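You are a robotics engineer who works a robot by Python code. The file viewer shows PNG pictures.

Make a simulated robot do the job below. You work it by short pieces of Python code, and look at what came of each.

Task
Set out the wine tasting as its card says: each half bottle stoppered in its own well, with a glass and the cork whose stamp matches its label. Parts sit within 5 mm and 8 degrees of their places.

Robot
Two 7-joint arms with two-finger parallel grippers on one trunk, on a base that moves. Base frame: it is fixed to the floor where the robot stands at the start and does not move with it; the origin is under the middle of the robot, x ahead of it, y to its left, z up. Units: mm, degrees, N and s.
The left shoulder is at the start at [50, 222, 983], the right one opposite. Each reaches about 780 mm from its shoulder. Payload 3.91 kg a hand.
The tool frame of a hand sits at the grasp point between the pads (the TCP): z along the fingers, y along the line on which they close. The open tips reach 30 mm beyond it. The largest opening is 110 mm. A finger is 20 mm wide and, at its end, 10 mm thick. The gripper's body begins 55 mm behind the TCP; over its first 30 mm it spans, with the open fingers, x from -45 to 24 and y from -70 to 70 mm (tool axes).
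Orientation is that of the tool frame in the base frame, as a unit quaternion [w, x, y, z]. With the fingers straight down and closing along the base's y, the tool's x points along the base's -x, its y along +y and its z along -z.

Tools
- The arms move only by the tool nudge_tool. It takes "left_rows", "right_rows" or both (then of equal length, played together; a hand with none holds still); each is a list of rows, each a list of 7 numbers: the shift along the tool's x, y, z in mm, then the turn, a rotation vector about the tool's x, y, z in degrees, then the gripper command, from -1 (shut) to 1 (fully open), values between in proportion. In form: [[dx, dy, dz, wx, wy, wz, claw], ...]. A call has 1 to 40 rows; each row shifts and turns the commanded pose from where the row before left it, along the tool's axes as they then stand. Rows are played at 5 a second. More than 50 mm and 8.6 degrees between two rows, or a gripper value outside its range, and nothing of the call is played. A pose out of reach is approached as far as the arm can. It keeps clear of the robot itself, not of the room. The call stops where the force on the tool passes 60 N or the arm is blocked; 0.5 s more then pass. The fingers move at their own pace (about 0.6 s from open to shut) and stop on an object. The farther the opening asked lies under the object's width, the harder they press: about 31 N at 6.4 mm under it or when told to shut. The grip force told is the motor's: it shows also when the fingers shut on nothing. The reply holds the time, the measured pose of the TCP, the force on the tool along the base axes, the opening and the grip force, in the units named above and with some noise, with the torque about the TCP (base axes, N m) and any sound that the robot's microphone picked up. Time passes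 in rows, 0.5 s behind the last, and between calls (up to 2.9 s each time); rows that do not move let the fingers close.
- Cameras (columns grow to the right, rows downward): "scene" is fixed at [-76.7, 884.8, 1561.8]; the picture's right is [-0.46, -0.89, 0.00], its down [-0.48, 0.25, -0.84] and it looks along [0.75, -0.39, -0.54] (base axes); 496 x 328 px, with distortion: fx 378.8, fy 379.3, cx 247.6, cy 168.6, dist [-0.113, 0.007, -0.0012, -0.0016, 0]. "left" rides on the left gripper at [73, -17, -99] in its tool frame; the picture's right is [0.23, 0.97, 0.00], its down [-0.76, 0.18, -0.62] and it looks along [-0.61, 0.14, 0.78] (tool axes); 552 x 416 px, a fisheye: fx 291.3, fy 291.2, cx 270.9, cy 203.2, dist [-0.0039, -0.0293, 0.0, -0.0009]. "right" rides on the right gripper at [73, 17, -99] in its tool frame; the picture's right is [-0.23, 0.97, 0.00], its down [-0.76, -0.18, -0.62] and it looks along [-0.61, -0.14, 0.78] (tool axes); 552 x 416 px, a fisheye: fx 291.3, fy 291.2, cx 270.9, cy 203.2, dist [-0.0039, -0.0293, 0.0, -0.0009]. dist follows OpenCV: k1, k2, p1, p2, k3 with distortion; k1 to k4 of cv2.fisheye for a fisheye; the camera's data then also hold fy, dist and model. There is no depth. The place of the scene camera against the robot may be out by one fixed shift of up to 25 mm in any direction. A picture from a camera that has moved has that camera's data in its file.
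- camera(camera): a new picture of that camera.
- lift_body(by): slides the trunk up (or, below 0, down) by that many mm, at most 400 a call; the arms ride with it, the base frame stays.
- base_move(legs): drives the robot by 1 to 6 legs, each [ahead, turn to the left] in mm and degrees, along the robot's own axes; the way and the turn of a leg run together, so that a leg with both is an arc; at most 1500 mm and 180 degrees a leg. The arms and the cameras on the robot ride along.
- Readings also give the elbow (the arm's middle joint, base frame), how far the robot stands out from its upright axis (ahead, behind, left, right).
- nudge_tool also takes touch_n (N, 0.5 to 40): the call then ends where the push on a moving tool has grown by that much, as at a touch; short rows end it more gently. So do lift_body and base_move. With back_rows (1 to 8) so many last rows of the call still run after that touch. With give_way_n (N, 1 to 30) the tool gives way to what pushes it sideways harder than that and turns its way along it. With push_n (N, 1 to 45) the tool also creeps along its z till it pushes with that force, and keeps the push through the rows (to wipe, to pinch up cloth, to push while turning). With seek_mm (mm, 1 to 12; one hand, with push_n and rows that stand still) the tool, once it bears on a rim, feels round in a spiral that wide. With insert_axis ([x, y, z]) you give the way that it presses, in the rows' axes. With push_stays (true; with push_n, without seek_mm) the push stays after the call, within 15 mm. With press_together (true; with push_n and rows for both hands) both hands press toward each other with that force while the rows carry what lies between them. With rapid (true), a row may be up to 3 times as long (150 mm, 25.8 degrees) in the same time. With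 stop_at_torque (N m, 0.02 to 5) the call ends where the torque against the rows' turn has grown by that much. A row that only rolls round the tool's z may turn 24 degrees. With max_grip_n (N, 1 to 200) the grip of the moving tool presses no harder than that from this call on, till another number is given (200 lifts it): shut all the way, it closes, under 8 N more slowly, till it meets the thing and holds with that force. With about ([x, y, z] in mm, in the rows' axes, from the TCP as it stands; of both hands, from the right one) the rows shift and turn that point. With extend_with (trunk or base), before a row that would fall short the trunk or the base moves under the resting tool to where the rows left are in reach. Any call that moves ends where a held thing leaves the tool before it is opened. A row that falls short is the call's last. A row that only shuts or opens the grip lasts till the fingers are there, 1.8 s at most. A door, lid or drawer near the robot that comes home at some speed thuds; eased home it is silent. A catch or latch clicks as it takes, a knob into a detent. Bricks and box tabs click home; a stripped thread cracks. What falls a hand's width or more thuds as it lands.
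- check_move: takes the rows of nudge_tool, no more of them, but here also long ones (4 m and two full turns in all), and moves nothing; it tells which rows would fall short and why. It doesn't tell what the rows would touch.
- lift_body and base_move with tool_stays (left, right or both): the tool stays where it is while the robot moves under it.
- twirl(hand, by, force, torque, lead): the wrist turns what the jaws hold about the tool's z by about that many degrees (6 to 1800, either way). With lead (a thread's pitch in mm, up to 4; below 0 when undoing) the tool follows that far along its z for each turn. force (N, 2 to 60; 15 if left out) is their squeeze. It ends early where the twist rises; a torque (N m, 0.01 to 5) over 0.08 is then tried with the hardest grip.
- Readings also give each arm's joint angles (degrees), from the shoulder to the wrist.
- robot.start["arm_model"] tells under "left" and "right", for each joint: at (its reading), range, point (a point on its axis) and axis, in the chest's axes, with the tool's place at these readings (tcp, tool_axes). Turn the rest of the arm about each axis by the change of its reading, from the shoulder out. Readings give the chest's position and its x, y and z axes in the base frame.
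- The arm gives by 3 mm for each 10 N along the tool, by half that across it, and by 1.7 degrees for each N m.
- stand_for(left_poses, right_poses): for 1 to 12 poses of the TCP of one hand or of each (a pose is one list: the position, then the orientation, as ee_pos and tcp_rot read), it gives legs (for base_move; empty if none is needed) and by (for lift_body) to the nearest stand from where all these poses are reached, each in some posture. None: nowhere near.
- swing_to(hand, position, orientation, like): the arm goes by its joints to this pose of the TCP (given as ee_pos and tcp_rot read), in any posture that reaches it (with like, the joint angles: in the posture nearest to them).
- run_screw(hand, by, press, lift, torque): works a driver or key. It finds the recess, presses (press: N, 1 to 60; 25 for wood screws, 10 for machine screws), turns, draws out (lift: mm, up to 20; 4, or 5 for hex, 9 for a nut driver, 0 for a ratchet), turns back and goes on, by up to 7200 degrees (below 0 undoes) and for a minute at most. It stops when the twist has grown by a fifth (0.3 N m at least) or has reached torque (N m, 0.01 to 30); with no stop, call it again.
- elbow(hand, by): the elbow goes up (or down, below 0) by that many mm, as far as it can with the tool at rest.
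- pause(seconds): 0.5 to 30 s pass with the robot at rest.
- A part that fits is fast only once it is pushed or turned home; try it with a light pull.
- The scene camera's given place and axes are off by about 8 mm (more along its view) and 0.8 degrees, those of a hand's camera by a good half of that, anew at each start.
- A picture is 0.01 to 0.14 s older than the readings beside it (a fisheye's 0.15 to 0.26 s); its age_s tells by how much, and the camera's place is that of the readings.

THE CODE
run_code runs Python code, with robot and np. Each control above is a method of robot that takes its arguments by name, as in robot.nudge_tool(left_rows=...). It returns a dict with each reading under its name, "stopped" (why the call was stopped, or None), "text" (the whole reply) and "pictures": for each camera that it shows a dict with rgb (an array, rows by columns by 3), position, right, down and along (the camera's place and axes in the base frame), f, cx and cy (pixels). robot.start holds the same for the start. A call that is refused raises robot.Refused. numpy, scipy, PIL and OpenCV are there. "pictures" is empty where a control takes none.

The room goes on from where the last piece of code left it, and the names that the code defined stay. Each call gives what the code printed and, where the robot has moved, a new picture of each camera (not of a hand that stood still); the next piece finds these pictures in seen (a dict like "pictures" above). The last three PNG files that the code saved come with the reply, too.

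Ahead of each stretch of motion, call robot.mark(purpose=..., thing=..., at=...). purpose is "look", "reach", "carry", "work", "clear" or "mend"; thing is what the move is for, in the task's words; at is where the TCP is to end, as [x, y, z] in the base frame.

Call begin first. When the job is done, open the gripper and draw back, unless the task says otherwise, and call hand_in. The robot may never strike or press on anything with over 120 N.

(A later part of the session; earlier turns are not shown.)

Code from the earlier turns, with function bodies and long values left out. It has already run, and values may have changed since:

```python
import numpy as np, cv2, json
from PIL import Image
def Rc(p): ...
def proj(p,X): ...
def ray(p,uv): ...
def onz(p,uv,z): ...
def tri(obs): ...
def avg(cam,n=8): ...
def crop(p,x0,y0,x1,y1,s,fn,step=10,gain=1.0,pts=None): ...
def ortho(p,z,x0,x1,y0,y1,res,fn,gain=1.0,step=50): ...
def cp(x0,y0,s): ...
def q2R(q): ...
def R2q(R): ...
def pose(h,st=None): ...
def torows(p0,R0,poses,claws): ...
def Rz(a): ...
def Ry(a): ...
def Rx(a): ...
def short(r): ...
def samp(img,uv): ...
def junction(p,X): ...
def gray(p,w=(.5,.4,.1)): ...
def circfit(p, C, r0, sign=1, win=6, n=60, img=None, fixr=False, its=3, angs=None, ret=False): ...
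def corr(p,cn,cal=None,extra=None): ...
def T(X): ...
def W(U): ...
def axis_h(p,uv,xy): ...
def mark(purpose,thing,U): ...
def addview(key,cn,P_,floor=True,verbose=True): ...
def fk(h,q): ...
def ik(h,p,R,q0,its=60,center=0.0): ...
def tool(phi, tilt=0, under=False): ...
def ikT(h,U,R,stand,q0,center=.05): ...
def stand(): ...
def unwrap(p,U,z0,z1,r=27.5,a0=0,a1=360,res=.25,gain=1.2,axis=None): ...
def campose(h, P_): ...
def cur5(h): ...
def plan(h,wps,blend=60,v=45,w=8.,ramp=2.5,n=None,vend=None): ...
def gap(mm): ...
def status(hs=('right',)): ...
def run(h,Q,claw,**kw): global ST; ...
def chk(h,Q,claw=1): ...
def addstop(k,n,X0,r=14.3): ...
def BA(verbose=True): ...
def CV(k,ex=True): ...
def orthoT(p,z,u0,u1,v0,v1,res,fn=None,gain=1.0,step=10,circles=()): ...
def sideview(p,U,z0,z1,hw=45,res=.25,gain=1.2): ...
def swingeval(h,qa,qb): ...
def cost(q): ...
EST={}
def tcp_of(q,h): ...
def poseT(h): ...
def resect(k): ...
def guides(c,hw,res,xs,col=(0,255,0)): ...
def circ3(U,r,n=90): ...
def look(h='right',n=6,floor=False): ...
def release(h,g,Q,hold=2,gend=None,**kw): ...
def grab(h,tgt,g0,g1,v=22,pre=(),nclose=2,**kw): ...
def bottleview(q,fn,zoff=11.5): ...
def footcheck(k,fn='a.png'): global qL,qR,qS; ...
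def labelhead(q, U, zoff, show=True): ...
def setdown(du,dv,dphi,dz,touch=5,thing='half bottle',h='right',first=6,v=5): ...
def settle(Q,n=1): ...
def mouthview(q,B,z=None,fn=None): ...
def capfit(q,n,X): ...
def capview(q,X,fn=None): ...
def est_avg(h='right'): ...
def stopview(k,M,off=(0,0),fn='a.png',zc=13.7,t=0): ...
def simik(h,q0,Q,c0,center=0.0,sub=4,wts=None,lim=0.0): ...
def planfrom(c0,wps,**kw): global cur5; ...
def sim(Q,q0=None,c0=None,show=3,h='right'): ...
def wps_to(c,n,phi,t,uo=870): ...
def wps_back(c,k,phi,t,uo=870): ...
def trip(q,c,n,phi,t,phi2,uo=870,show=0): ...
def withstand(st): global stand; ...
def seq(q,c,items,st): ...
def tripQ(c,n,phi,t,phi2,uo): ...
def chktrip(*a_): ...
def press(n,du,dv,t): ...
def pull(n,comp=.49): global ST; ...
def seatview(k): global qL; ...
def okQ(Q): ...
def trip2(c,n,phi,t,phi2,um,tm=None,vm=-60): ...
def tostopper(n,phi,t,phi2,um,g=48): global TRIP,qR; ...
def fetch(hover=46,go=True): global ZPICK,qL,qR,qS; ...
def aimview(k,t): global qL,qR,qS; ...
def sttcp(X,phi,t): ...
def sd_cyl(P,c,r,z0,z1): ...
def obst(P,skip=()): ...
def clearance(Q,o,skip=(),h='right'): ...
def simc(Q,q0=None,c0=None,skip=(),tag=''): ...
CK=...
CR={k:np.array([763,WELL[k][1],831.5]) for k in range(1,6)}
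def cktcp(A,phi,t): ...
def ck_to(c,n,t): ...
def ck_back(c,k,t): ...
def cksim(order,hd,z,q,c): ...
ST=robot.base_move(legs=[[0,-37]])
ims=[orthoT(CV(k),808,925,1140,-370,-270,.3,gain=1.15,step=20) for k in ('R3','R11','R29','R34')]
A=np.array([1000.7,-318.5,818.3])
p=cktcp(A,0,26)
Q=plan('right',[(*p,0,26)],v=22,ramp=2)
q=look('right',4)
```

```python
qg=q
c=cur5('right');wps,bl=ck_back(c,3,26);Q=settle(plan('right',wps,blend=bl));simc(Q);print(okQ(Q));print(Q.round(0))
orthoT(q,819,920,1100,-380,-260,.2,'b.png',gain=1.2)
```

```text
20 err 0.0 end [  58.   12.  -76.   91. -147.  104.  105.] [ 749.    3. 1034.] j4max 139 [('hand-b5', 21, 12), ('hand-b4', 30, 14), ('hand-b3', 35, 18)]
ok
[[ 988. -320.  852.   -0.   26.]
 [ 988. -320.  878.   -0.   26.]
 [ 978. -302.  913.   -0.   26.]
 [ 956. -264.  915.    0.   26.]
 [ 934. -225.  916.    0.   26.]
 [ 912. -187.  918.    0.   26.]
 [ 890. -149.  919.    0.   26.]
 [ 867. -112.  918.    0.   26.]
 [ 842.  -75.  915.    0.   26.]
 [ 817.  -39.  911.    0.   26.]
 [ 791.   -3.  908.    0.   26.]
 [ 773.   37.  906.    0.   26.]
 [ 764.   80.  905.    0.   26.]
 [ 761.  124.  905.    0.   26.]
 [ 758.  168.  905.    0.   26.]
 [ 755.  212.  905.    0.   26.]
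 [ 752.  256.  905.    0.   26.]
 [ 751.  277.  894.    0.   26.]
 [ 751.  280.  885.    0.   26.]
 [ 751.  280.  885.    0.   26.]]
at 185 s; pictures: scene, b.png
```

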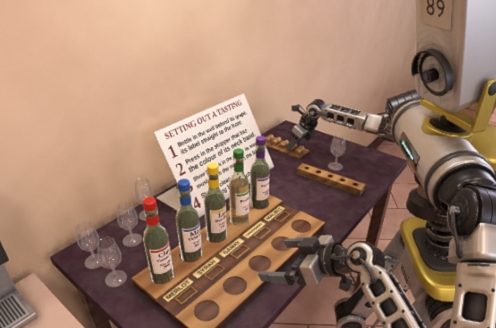

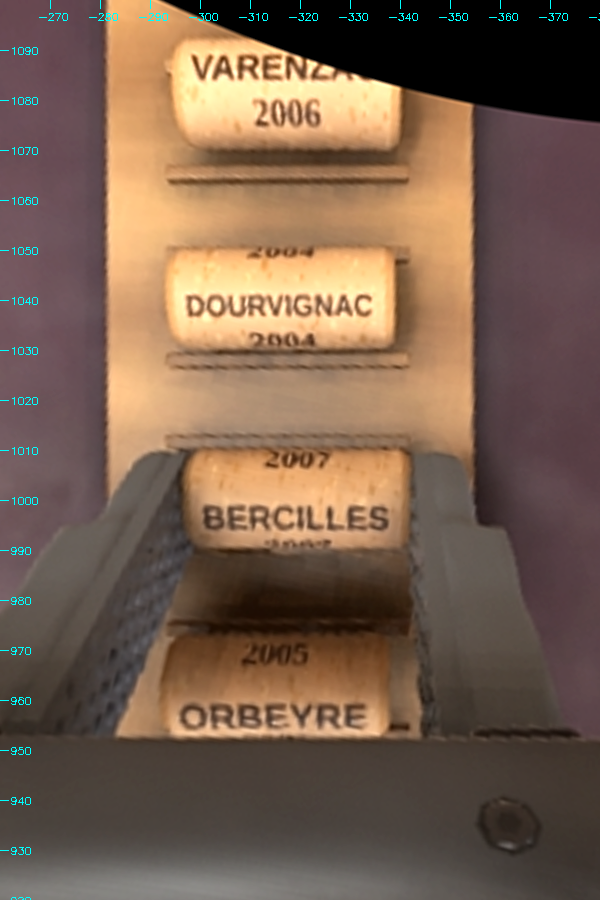

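```python
mark('carry','cork BERCILLES',Q[-1][:3]);run('right',Q,-1)
q=look('right',6);crop(q,0,0,552,416,2,'a.png',step=0,gain=1.2)
orthoT(q,824.5,715,815,220,340,.15,'b.png',gain=1.2)
```

```text
t 189.4 stopped: None []
right [749.25 279.39 886.7    0.    26.31] F [-0.43 -0.79  0.  ] M [ 0.05  0.01 -0.02] gap 43.0 grip 12.4 q [  68.   14.  -87.   92. -136.   99.  113.] elbow [ 770.    6. 1072.] chest z 1184.2
R36 [('r5', [2.1, 3.3], 30.1)]
R36 ex [ 0.47  0.63 -0.64 -0.1   0.3   0.13] res 0.12
R36 tcp [750.64 278.04 886.64  -0.05  26.15]
at 189 s; pictures: scene, right, a.png, b.png
```

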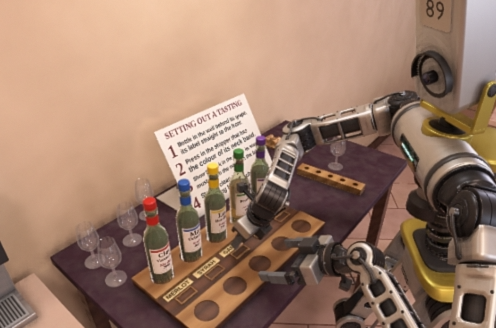

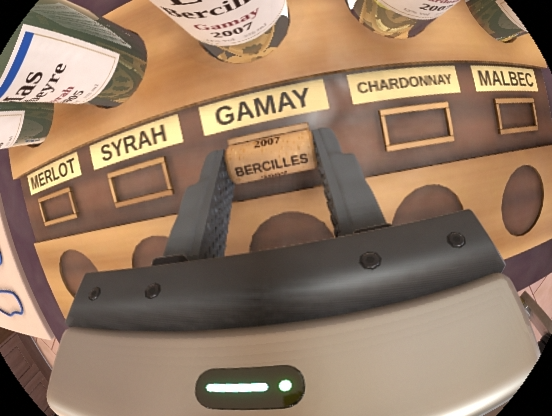

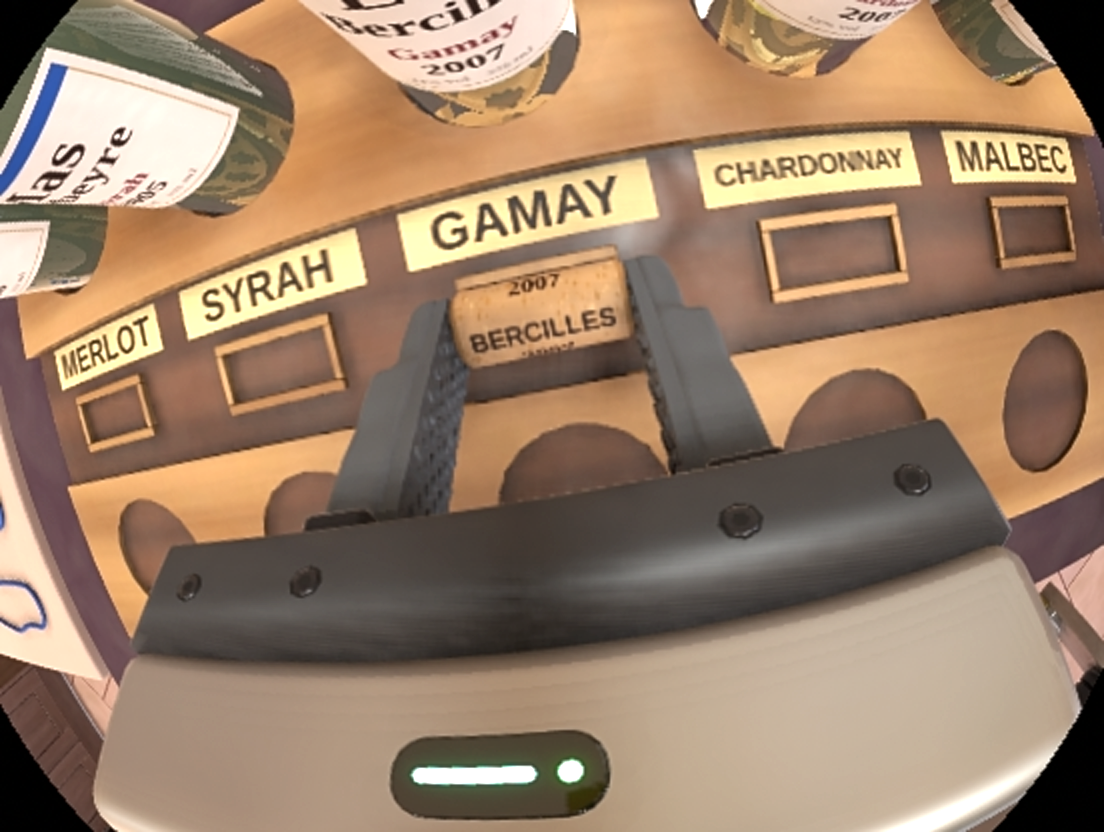

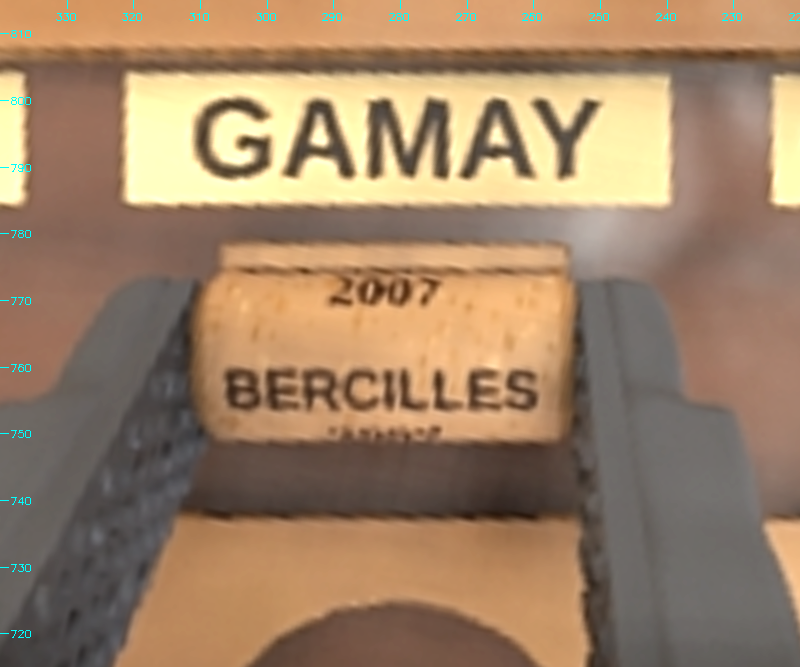

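```python
a=orthoT(q,824.5,735,790,140,220,.1,None,gain=1.2,step=5);b=orthoT(q,824.5,735,790,340,420,.1,None,gain=1.2,step=5)
Image.fromarray(np.vstack([a,b])).save('a.png')
c=cur5('right');Ax=c[:3]+28.5*tool(c[3],c[4])[:,2];print(Ax,T(q['position']))
orthoT(q,Ax[2],740,790,245,315,.08,'b.png',gain=1.2,step=5)
```

```text
[763.2  278.03 861.06] [ 770.26  263.08 1007.5 ]
at 189 s; pictures: a.png, b.png
```

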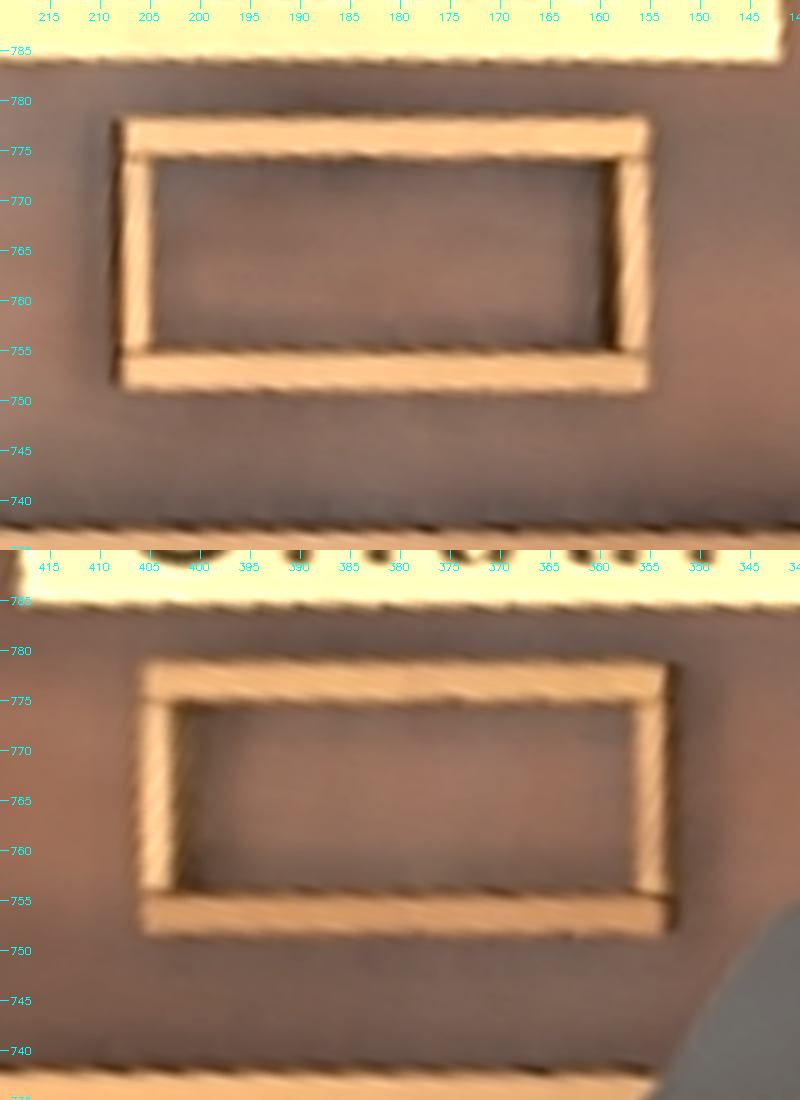

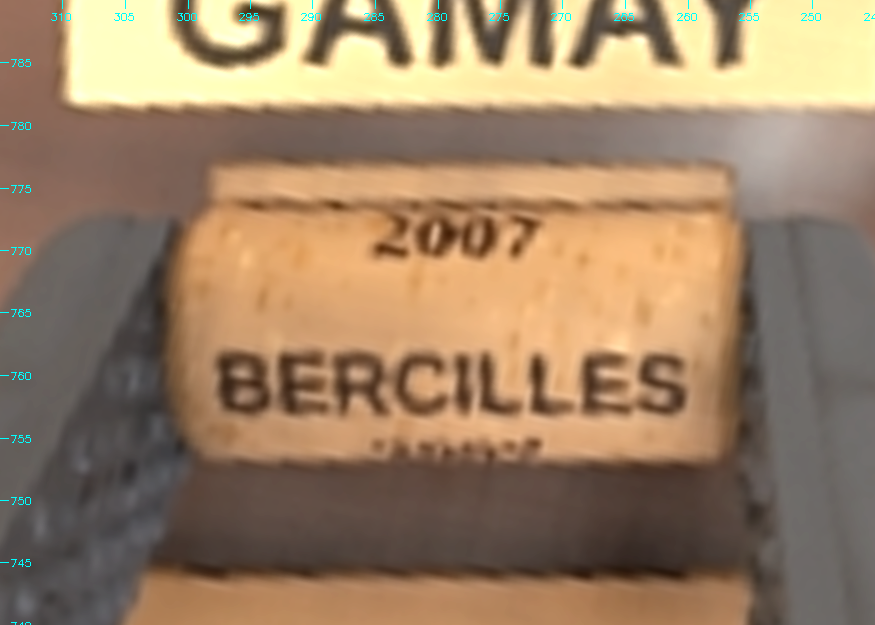

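```python
def lay(du,dv,dphi,dz,thing,touch=2.5,over=3,h='right',step=1.2,claw=-1):
    c=cur5(h);e=c+[du,dv,-dz,dphi,0];mark('carry',thing,e[:3])
    n=max(2,int(np.ceil((dz-3)/5)));t=np.arange(1,n+1)/n;s=np.minimum(1,t*1.6)
    Q=[c+[du*b,dv*b,-(dz-3)*a,dphi*b,0] for a,b in zip(t,s)]
    Q+=[e+[0,0,3-x,0,0] for x in np.arange(step,3+over+.01,step)]
    z0=ST[h+'_ee_pos'][2];run(h,np.array(Q),claw,touch_n=touch);print('went down',z0-ST[h+'_ee_pos'][2])
lay(1.6,2.5,0,30,'cork BERCILLES')
q=look('right',6);crop(q,100,40,460,300,3,'a.png',step=0,gain=1.2)
orthoT(q,824,735,795,240,320,.1,'b.png',gain=1.2,step=5)
```

```text
t 192.1 stopped: stopped in row 11 (right hand): the force on the tool changed by as much as was asked; the commanded pose now lies on the row's line, as far along as the tool got []
right [751.78 281.59 855.6    0.    26.31] F [-0.32 -1.06  0.8 ] M [-0.06  0.01 -0.01] gap 43.0 grip 11.6 q [  65.   13.  -89.   88. -138.   95.  113.] elbow [ 763.   11. 1055.] chest z 1184.2
went down 31.100000000000023
R37 []
R37 tcp [753.11 282.12 856.17   0.06  26.25]
at 192 s; pictures: scene, right, a.png, b.png
```

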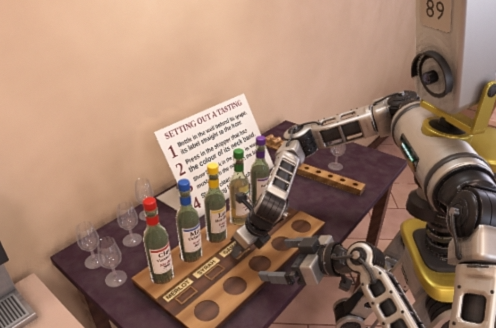

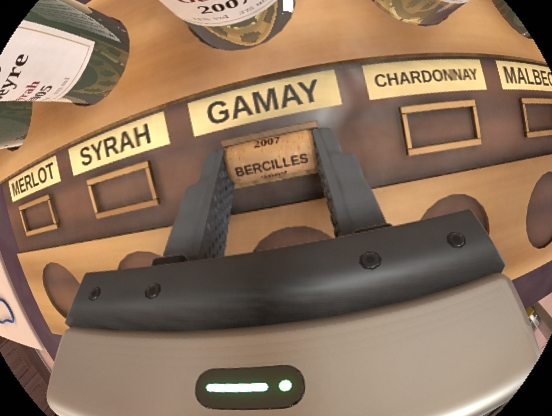

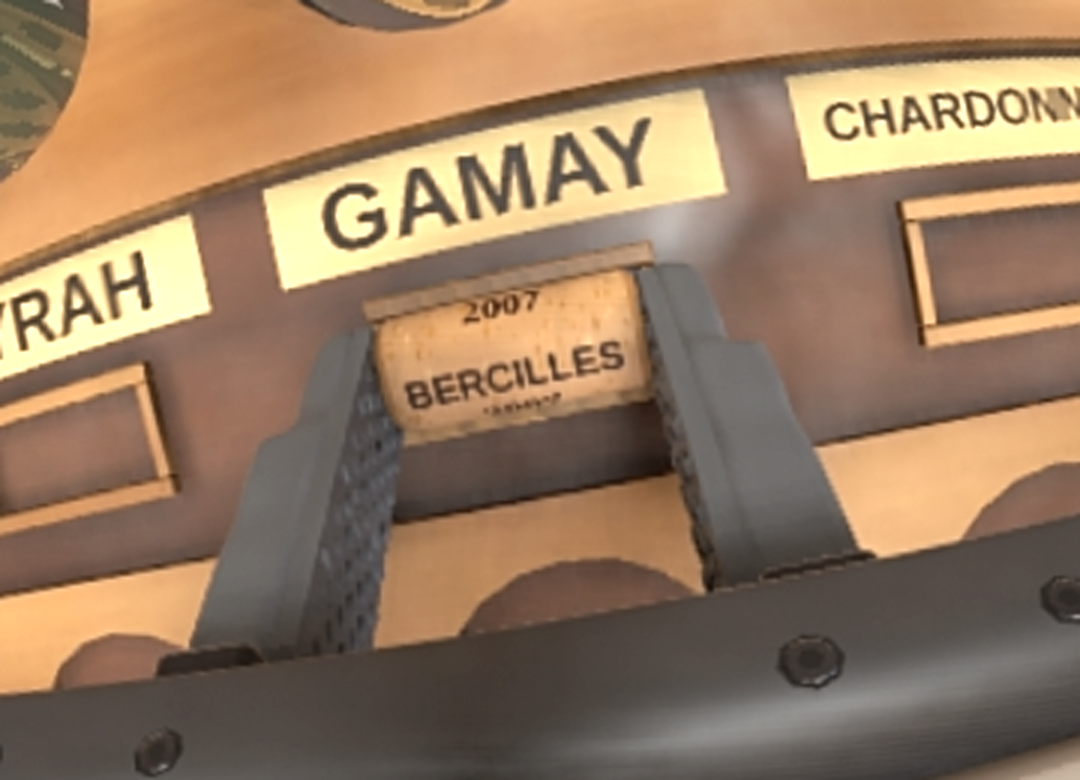

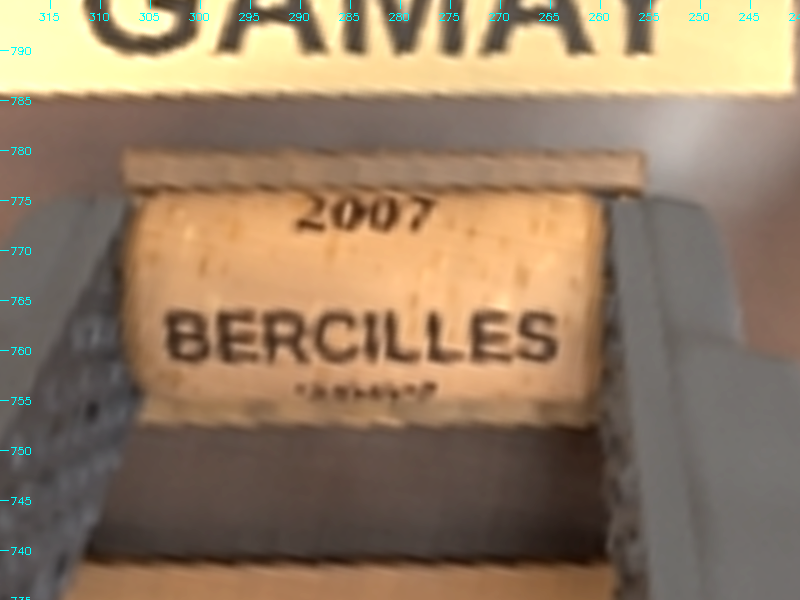

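```python
for n,(u,v) in dict(orbeyre=(962.5,-316.3),dourvignac=(1040.5,-315.8),varenzac=(1081.5,-317),perelune=(1119,-316)).items(): CK[n]=(np.array([u,v,818.5]),CK[n][1])
for k in CR: CR[k]=np.array([764.3,CR[k][1]+.5,830.7])
c=cur5('right');wps,bl=ck_to(c,'orbeyre',26);Q=settle(plan('right',wps,blend=bl));qe=simc(Q);print(okQ(Q));print(Q[:5].round(0))
g=np.r_[cktcp(CK['orbeyre'][0],0,26),0,26];w2,b2=ck_back(g,2,26);Q2=planfrom(g,w2,blend=b2);simc(Q2,qe,g)
assert okQ(Q)=='ok'
mark('clear','cork BERCILLES',Q[2][:3]);release('right',62,Q[:3],hold=2) if False else None
```

```text
19 err 0.0 end [  63.  109.  -98.   96. -100.   33.   33.] [ 635. -384. 1218.] j4max 139 [('hand-b3', 23, 0), ('hand-b5', 26, 5), ('hand-b4', 33, 3)]
ok
[[751. 282. 865.   0.  26.]
 [747. 278. 891.   0.  26.]
 [749. 235. 898.   0.  26.]
 [753. 190. 900.   0.  26.]
 [756. 145. 901.   0.  26.]]
 21 err 0.0 end [  74.   -6.  -92.   60. -129.   89.  106.] [ 717.   99. 1101.] j4max 139 [('hand-b5', 23, 12), ('hand-b4', 25, 14), ('hand-b3', 30, 16)]
at 192 s; pictures: scene
```

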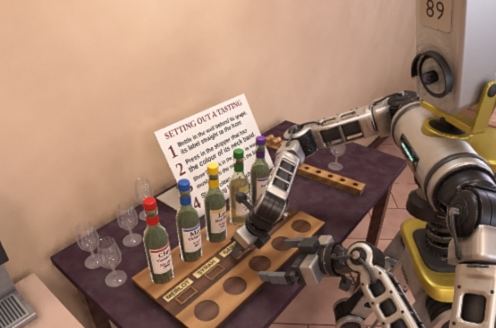

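```python
def ck_next(prev,n,t,g=62):
    c=cur5('right');e=c+[-5,0,36,0,0]
    Q=plan('right',[e],v=25,ramp=1.5);mark('clear','cork '+prev,e[:3]);release('right',g,Q,hold=2)
    pic=ST['pictures']['right']
    if n is None: return pic
    c=cur5('right');p=cktcp(CK[n][0],0,t)
    wps=[(c[0]+6,min(40,c[1]-20),905,0,26),(860,-120,925,0,26),(p[0]-5,p[1]+25,935,0,t),(p[0],p[1],p[2]+45,0,t)]
    Q=settle(plan('right',wps,blend=[50,60,25]));simc(Q);m=okQ(Q);assert m=='ok',m
    mark('reach','cork '+n.upper(),p);run('right',Q,gap(g));return pic
pic=ck_next('BERCILLES','orbeyre',26)
crop(pic,100,40,460,300,2,'a.png',step=0,gain=1.2)
q=look('right',6);orthoT(q,818.5,930,1030,-360,-275,.12,'b.png',gain=1.2,step=5)
```

```text
t 193.7 stopped: None []
right [745.71 281.81 892.    -0.05  26.26] F [-0.26  0.43  0.  ] M [ 0.02 -0.01  0.02] gap 62.3 grip 0.1 q [  68.   13.  -86.   92. -136.  100.  113.] elbow [ 767.   12. 1073.] chest z 1184.2
Traceback (most recent call last):
  File "code105", line 10, in <module>
    pic=ck_next('BERCILLES','orbeyre',26)
  File "code105", line 4, in ck_next
    pic=ST['pictures']['right']
        ~~~~~~~~~~~~~~^^^^^^^^^
KeyError: 'right'
at 194 s; pictures: scene, right
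```

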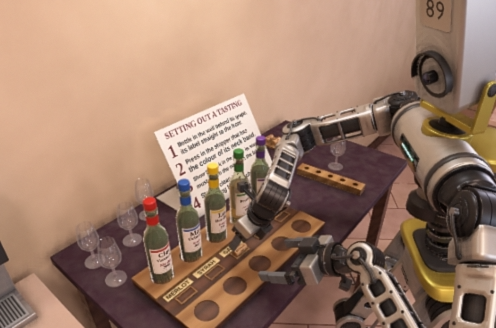

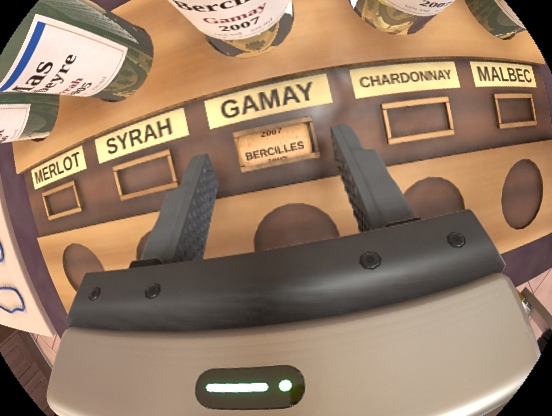

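```python
q0=look('right',4);orthoT(q0,830,735,795,240,320,.1,'a.png',gain=1.2,step=5);EST.pop('right',None)
def ck_clear(prev,g=62):
    c=cur5('right');e=c+[-5,0,36,0,0]
    Q=plan('right',[e],v=25,ramp=1.5);mark('clear','cork '+prev,e[:3]);release('right',g,Q,hold=2)
    return corr(robot.camera(camera='right')['pictures']['right'],'right')
def ck_reach(n,t,g=62):
    c=cur5('right');p=cktcp(CK[n][0],0,t)
    wps=[(c[0]+6,min(40,c[1]-20),905,0,26),(860,-120,925,0,26),(p[0]-5,p[1]+25,935,0,t),(p[0],p[1],p[2]+45,0,t)]
    Q=settle(plan('right',wps,blend=[50,60,25]));simc(Q);m=okQ(Q);assert m=='ok',m
    mark('reach','cork '+n.upper(),p);run('right',Q,gap(g))
ck_reach('orbeyre',26)
q=look('right',6);orthoT(q,818.5,930,1030,-360,-275,.12,'b.png',gain=1.2,step=5)
```

```text
R38 [('r5', [0.4, 0.7], 30.3)]
R38 ex [ 0.13  0.1  -0.16 -0.02  0.06  0.02] res 0.03
R38 tcp [745.93 280.99 891.54   0.08  26.2 ]
 19 err 0.0 end [  63.  109.  -97.   96. -100.   33.   33.] [ 635. -384. 1218.] j4max 142 [('hand-b5', 35, 5), ('hand-b4', 39, 2), ('upper-b5', 39, 0)]
t 197.8 stopped: None []
right [ 950.57 -316.58  886.5     0.06   25.8 ] F [-0.15  0.17  0.2 ] M [0.   0.01 0.01] gap 62.3 grip 0.1 q [  62.  109.  -97.   96. -100.   33.   33.] elbow [ 637. -384. 1218.] chest z 1181.4
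R39 []
R39 tcp [ 949.93 -314.79  888.08    0.16   25.95]
at 198 s; pictures: scene, right, a.png, b.png
```

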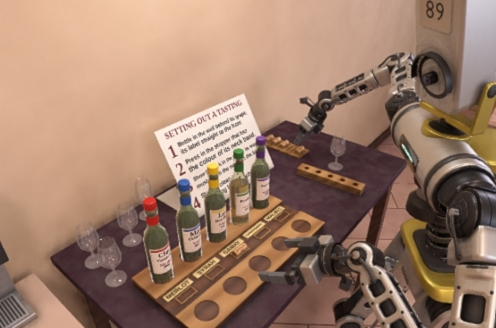

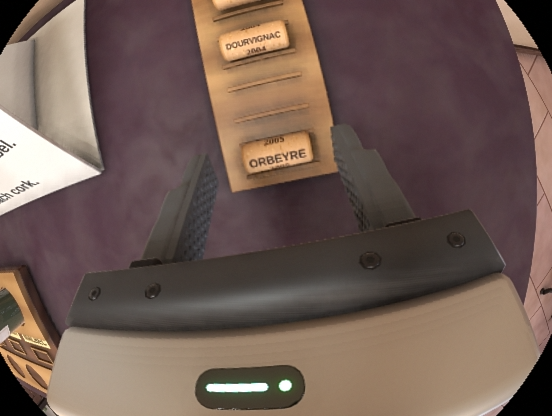

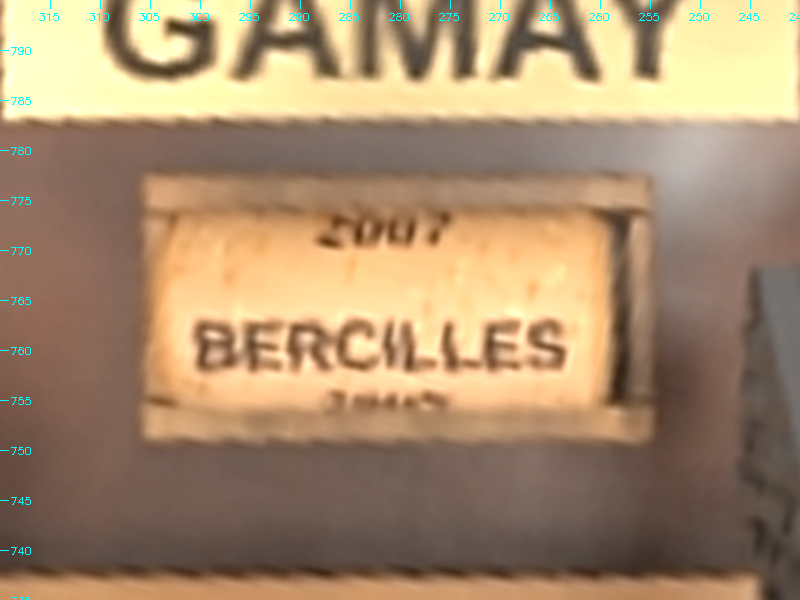

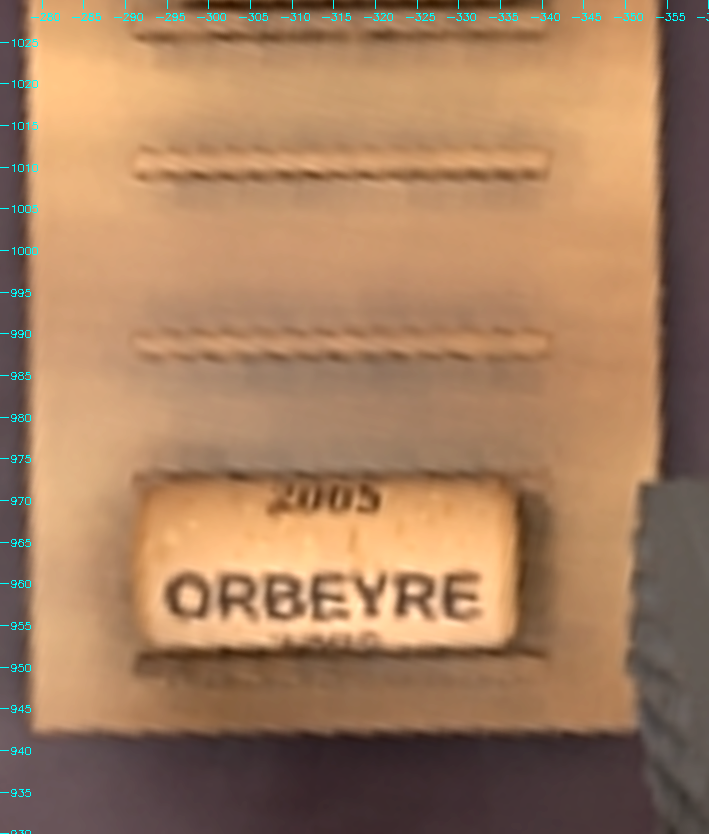

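```python
def ck_take(n,u,v,t,k,tend=26,go=True):
    A=np.array([u,v,818.5]);p=cktcp(A,0,t);mark('reach','cork '+n.upper(),p)
    grab('right',(*p,0,t),62,54,v=18,nclose=4,max_grip_n=12)
    assert 41<ST['right_finger_gap']<46 and ST['stopped'] is None
    if not go: return
    c=cur5('right');wps,bl=ck_back(c,k,tend);wps[0]=(*wps[0][:4],t)
    Q=settle(plan('right',wps,blend=bl));simc(Q);m=okQ(Q);assert m=='ok',m
    mark('carry','cork '+n.upper(),Q[-1][:3]);run('right',Q,-1)
def ck_view(k):
    q=look('right',6);c=cur5('right');Ax=c[:3]+28.5*tool(c[3],c[4])[:,2];print('cork axis',Ax);v=CR[k][1]
    a=orthoT(q,823.8,745,790,v-40,v+40,.1,None,gain=1.2,step=5);b=orthoT(q,Ax[2],745,790,v-40,v+40,.1,None,gain=1.2,step=5)
    Image.fromarray(np.vstack([a,b])).save('a.png');return q
ck_take('orbeyre',962.2,-314.8,26,2);q=ck_view(2)
```

```text
t 200.6 stopped: None []
right [ 950.98 -316.1   844.3    -0.05   25.8 ] F [ 0.76 -0.53  1.  ] M [-0.   -0.01  0.  ] gap 43.3 grip 11.5 q [  59.  104. -102.   92. -103.   25.   38.] elbow [ 659. -375. 1203.] chest z 1181.4
 22 err 0.0 end [  74.   -6.  -92.   59. -129.   89.  106.] [ 716.   98. 1100.] j4max 139 [('hand-b5', 23, 12), ('hand-b4', 25, 14), ('hand-b3', 30, 16)]
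t 205.2 stopped: None []
right [751.14 380.97 883.     0.07  26.15] F [ 0.22 -0.52  0.4 ] M [ 0.05  0.03 -0.01] gap 43.3 grip 10.9 q [  71.   -6.  -88.   59. -133.   90.  104.] elbow [ 713.  100. 1089.] chest z 1183.4
R40 []
R40 tcp [750.26 380.64 882.52   0.16  26.07]
cork axis [762.79 380.68 856.92]
at 205 s; pictures: scene, right, a.png
```

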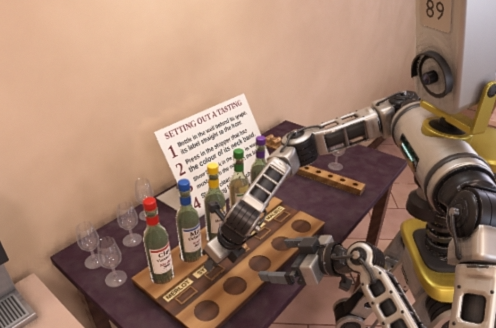

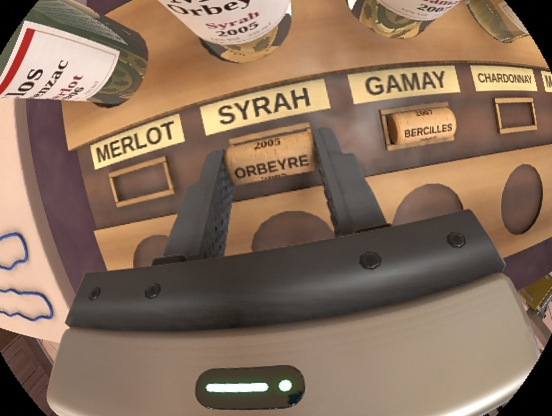

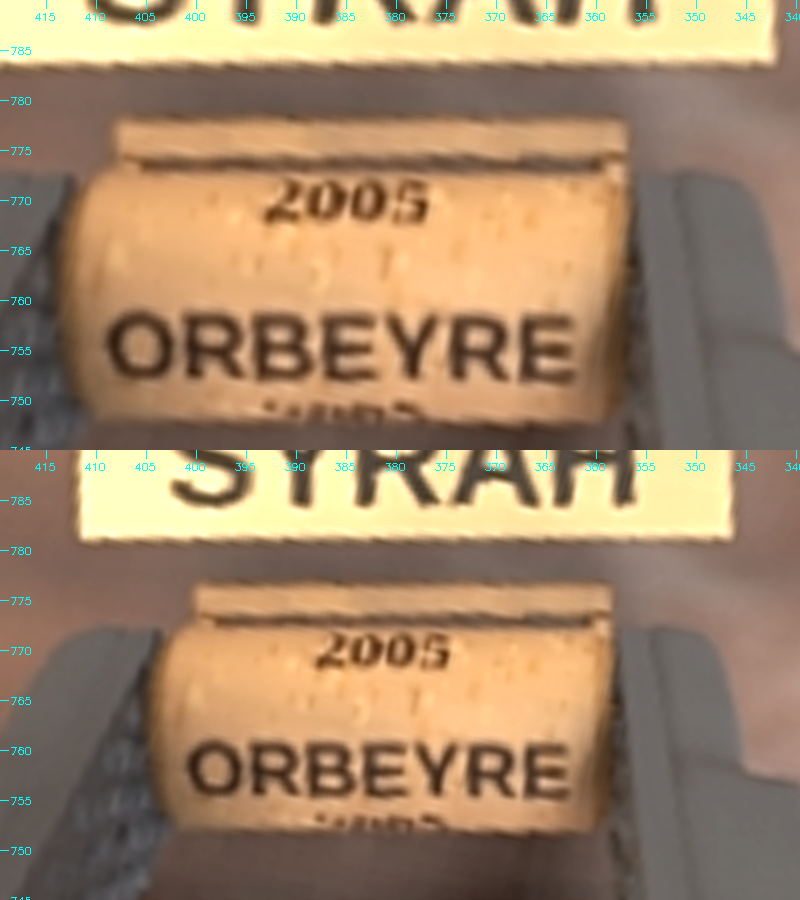

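```python
lay(2.1,1.3,0,26.3,'cork ORBEYRE')
q=look('right',4);v=CR[2][1];orthoT(q,826,740,790,v-40,v+40,.1,'a.png',gain=1.2,step=5)
```

```text
t 207.3 stopped: None []
right [754.45 381.13 856.1    0.07  26.15] F [-0.41 -0.48  2.5 ] M [-0.03  0.01  0.01] gap 43.3 grip 10.7 q [  69.   -8.  -89.   55. -135.   86.  103.] elbow [ 705.   98. 1080.] chest z 1183.4
went down 26.899999999999977
R41 []
R41 tcp [754.34 381.29 855.14   0.15  26.05]
at 207 s; pictures: scene, right, a.png
```

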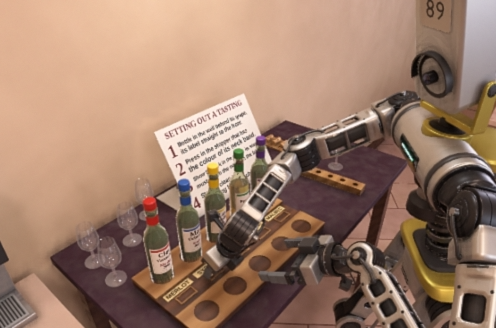

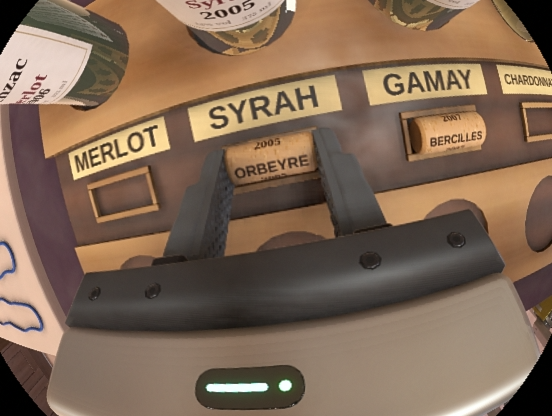

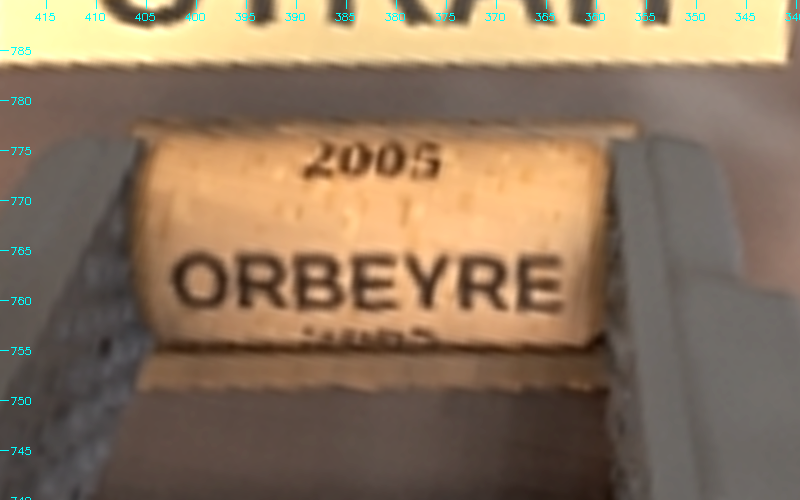

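```python
p0=ck_clear('ORBEYRE');v=CR[2][1];a=orthoT(p0,828,740,790,v-40,v+40,.1,'a.png',gain=1.2,step=5)
ck_reach('dourvignac',26)
q=look('right',6);orthoT(q,818.5,1010,1100,-360,-275,.12,'b.png',gain=1.2,step=5)
```

```text
t 209.1 stopped: None []
right [749.85 382.58 889.5    0.11  26.31] F [-0.17 -0.69 -0.3 ] M [ 0.   -0.02  0.  ] gap 62.5 grip 0.1 q [  72.   -6.  -88.   59. -133.   91.  104.] elbow [ 713.   96. 1089.] chest z 1183.4
 22 err 0.0 end [ 68.  96. -96.  75. -89.  38.  19.] [ 688. -357. 1186.] j4max 141 [('hand-b5', 31, 7), ('hand-b4', 33, 5), ('upper-b5', 35, 2)]
t 213.7 stopped: None []
right [1028.27 -317.64  890.7     0.08   25.82] F [0.1 0.5 0.7] M [-0.02  0.03 -0.01] gap 62.5 grip 0.0 q [ 61.  97. -90.  76. -88.  38.  19.] elbow [ 689. -357. 1187.] chest z 1181.2
R42 []
R42 tcp [1028.99 -317.99  891.5     0.16   25.85]
at 214 s; pictures: scene, right, a.png, b.png
```

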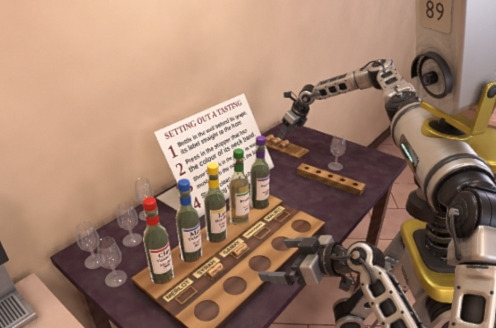

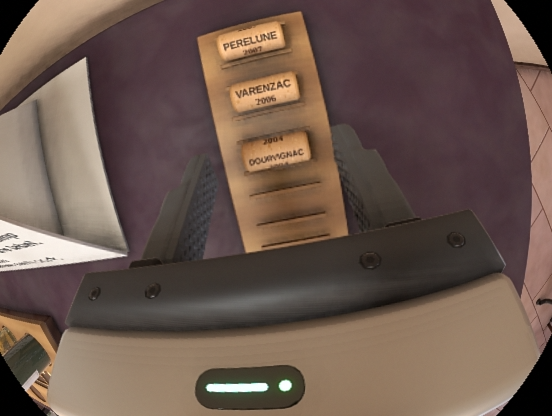

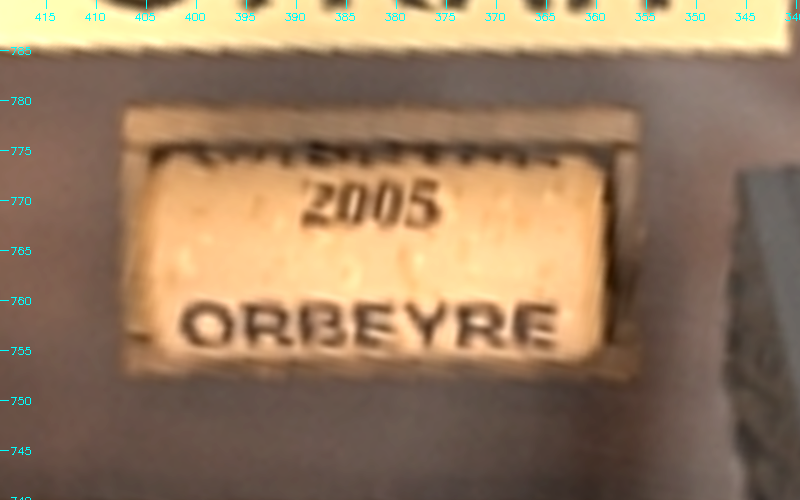

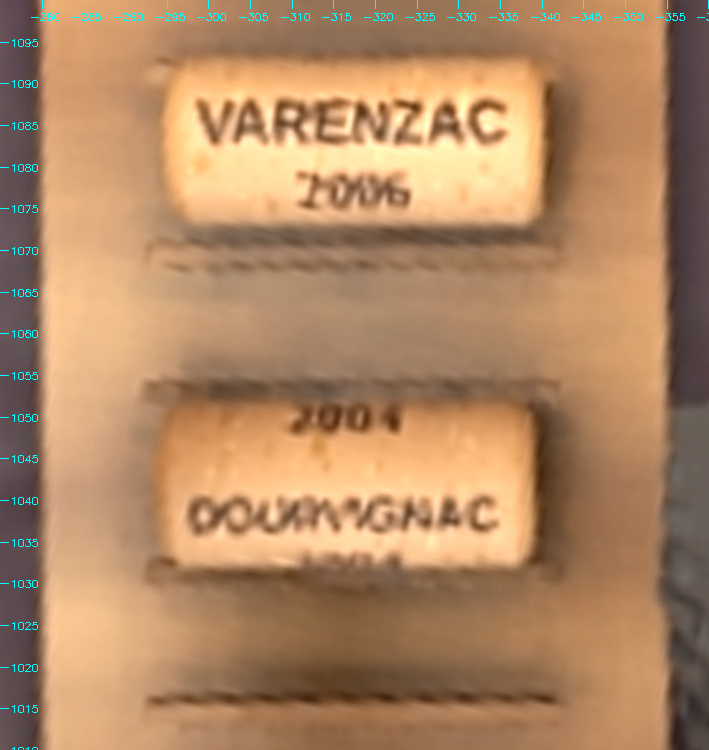

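```python
def ck_back(c,k,t):
    p=cktcp(CR[k],0,t)
    if k==5: return [(c[0],c[1],c[2]+70,0,t),(880,-130,920,0,t),(762,10,905,0,t),(p[0],p[1]-3,900,0,t),(p[0],p[1],p[2]+26,0,t)],[30,60,35,14]
    return [(c[0],c[1],c[2]+70,0,t),(880,-130,920,0,t),(766,30,905,0,t),(p[0],p[1]-5,905,0,t),(p[0],p[1],p[2]+26,0,t)],[30,60,50,14]
g=np.r_[cktcp([1041.8,-316.9,818.5],0,26),0,26];w2,b2=ck_back(g,5,26);Q2=planfrom(g,w2,blend=b2);simc(Q2,None,g)
ck_take('dourvignac',1041.8,-316.9,26,5);q=ck_view(5)
```

```text
15 err 0.0 end [  58.   50.  -86.  132. -142.  100.  117.] [ 790. -180. 1073.] j4max 142 [('hand-b5', 33, 14), ('hand-table', 53, 0), ('hand-g5', 67, 5)]
t 216.6 stopped: None []
right [1026.12 -317.08  845.     -0.36   26.08] F [ 0.39 -0.37 -0.1 ] M [ 0.01 -0.04  0.  ] gap 43.1 grip 11.6 q [ 57.  92. -94.  72. -86.  30.  20.] elbow [ 704. -350. 1176.] chest z 1181.2
 16 err 0.0 end [  58.   50.  -86.  132. -142.  100.  117.] [ 789. -181. 1072.] j4max 142 [('hand-b5', 33, 14), ('hand-table', 54, 0), ('hand-g5', 66, 5)]
t 220.0 stopped: None []
right [752.55  80.56 883.1    0.22  25.84] F [-0.31  0.56 -0.5 ] M [ 0.02 -0.01 -0.03] gap 43.1 grip 12.0 q [  63.   51.  -92.  132. -141.   98.  119.] elbow [ 795. -177. 1090.] chest z 1183.4
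R43 [('r2', [1.5, -1.0], 29.8)]
R43 ex [ 0.04  0.35 -0.08 -0.09 -0.01 -0.1 ] res 0.07
R43 tcp [752.51  81.17 883.71   0.27  25.75]
cork axis [764.89  81.22 858.04]
at 220 s; pictures: scene, right, a.png
```

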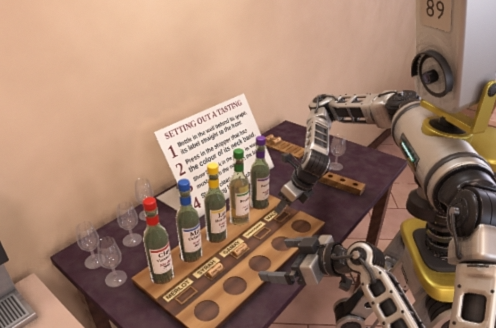

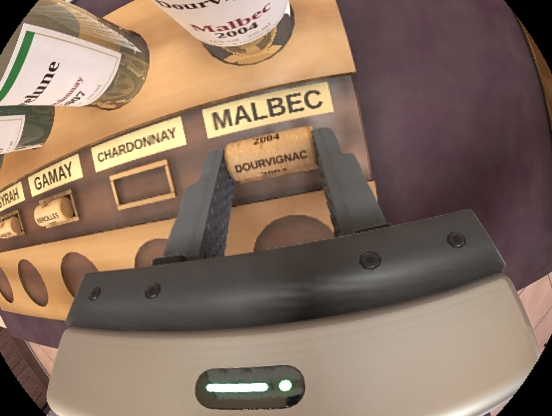

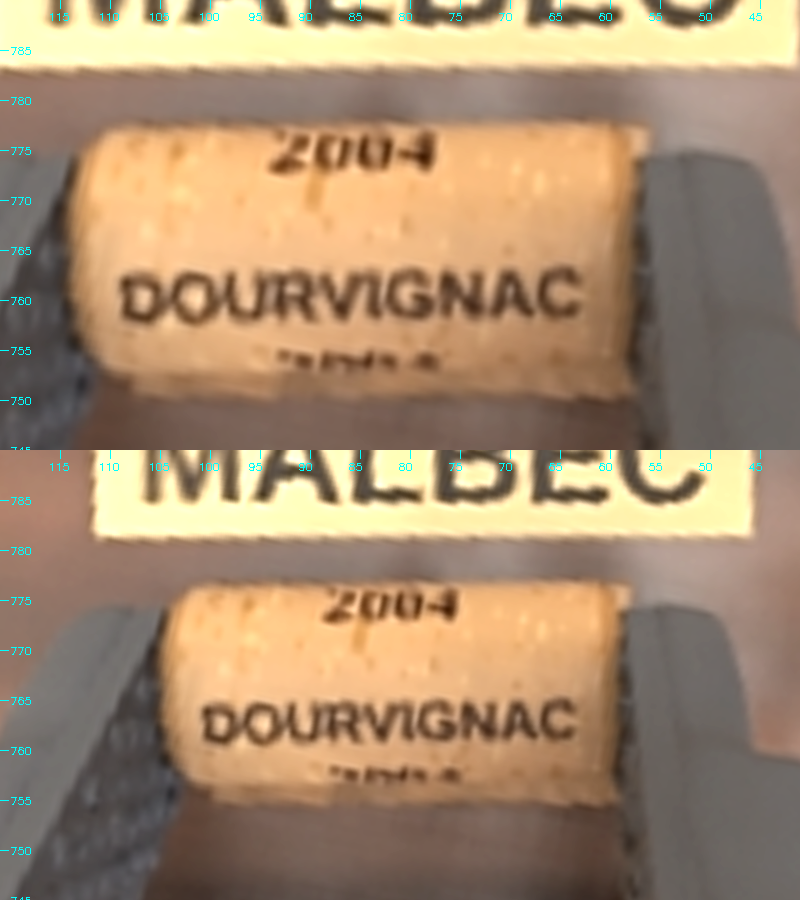

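```python
lay(-2.6,.8,-.2,27,'cork DOURVIGNAC')
q=look('right',4);v=CR[5][1];orthoT(q,826,740,790,v-40,v+40,.1,'a.png',gain=1.2,step=5)
```

```text
t 222.5 stopped: stopped in row 10 (right hand): the force on the tool changed by as much as was asked; the commanded pose now lies on the row's line, as far along as the tool got []
right [749.69  80.44 856.8   -0.16  25.81] F [0.02 0.32 0.2 ] M [-0.   -0.03 -0.01] gap 43.1 grip 12.2 q [  61.   49.  -95.  129. -144.   95.  121.] elbow [ 791. -171. 1080.] chest z 1183.1
went down 26.300000000000068
R44 [('r2', [2.3, 1.0], 30.0)]
R44 ex [ 0.3   0.59  0.15 -0.1   0.11 -0.23] res 0.08
R44 tcp [750.06  81.43 856.07   0.12  25.8 ]
at 222 s; pictures: scene, right, a.png
```

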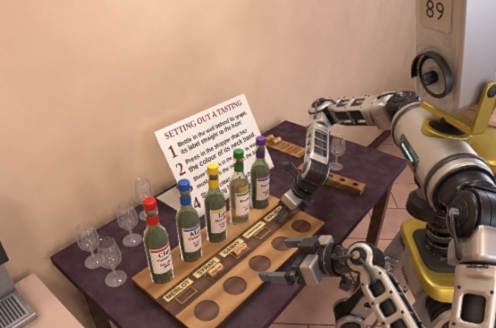

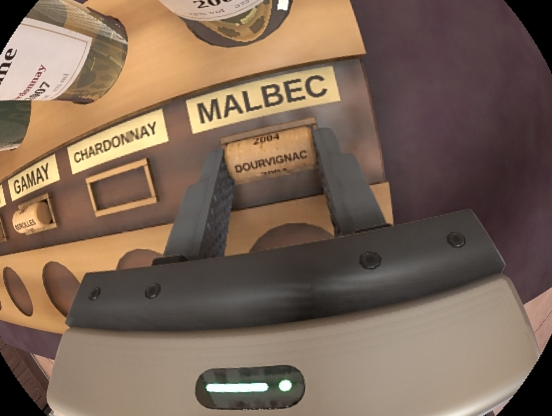

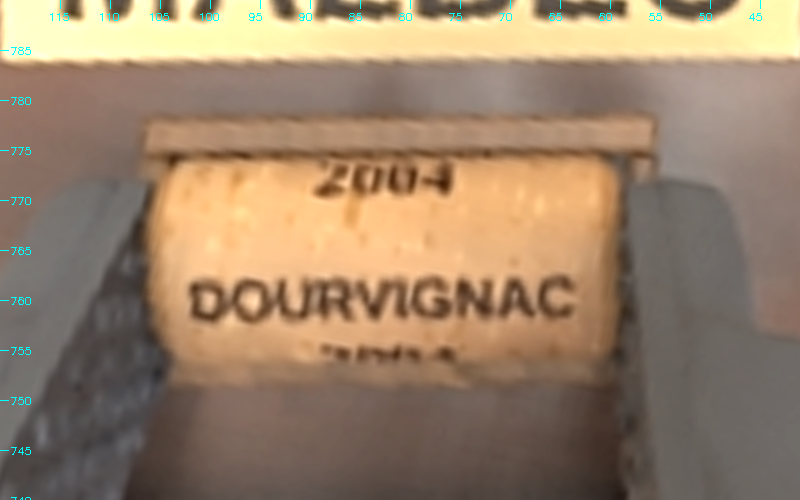

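```python
p0=ck_clear('DOURVIGNAC');v=CR[5][1];a=orthoT(p0,828,740,790,v-40,v+40,.1,'a.png',gain=1.2,step=5)
c=cur5('right')
for t in (34,37,40):
    p=cktcp(CK['perelune'][0]+[1,-.5,0],0,t)
    wps=[(c[0]+10,10,905,0,26),(860,-120,925,0,26),(p[0]-25,p[1]+25,925,0,t),(p[0]-8,p[1],p[2]+45,0,t)]
    Q=settle(plan('right',wps+[(*p,0,t)],blend=[40,60,25,5]));simc(Q,tag=str(t));print(okQ(Q))
```

```text
t 224.1 stopped: None []
right [746.77  81.75 892.3   -0.3   25.9 ] F [-0.43 -0.26 -0.1 ] M [ 0.01 -0.    0.03] gap 62.2 grip 0.0 q [  64.   50.  -92.  134. -139.  100.  121.] elbow [ 795. -170. 1090.] chest z 1183.1
34 17 err 0.0 end [ 54.  79. -89.  49. -73.  26.   3.] [ 744. -305. 1138.] j4max 143 [('hand-table', 33, 15), ('hand-b5', 38, 0), ('hand-wall', 43, 15)]
ok
37 17 err 0.0 end [ 53.  80. -91.  52. -75.  21.   7.] [ 740. -310. 1141.] j4max 143 [('hand-table', 28, 15), ('hand-b5', 38, 0), ('hand-card', 50, 11)]
ok
40 17 err 0.0 end [ 53.  81. -92.  54. -79.  16.  12.] [ 737. -314. 1143.] j4max 143 [('hand-table', 24, 15), ('hand-b5', 38, 0), ('hand-card', 52, 11)]
ok
at 224 s; pictures: scene, right, a.png
```

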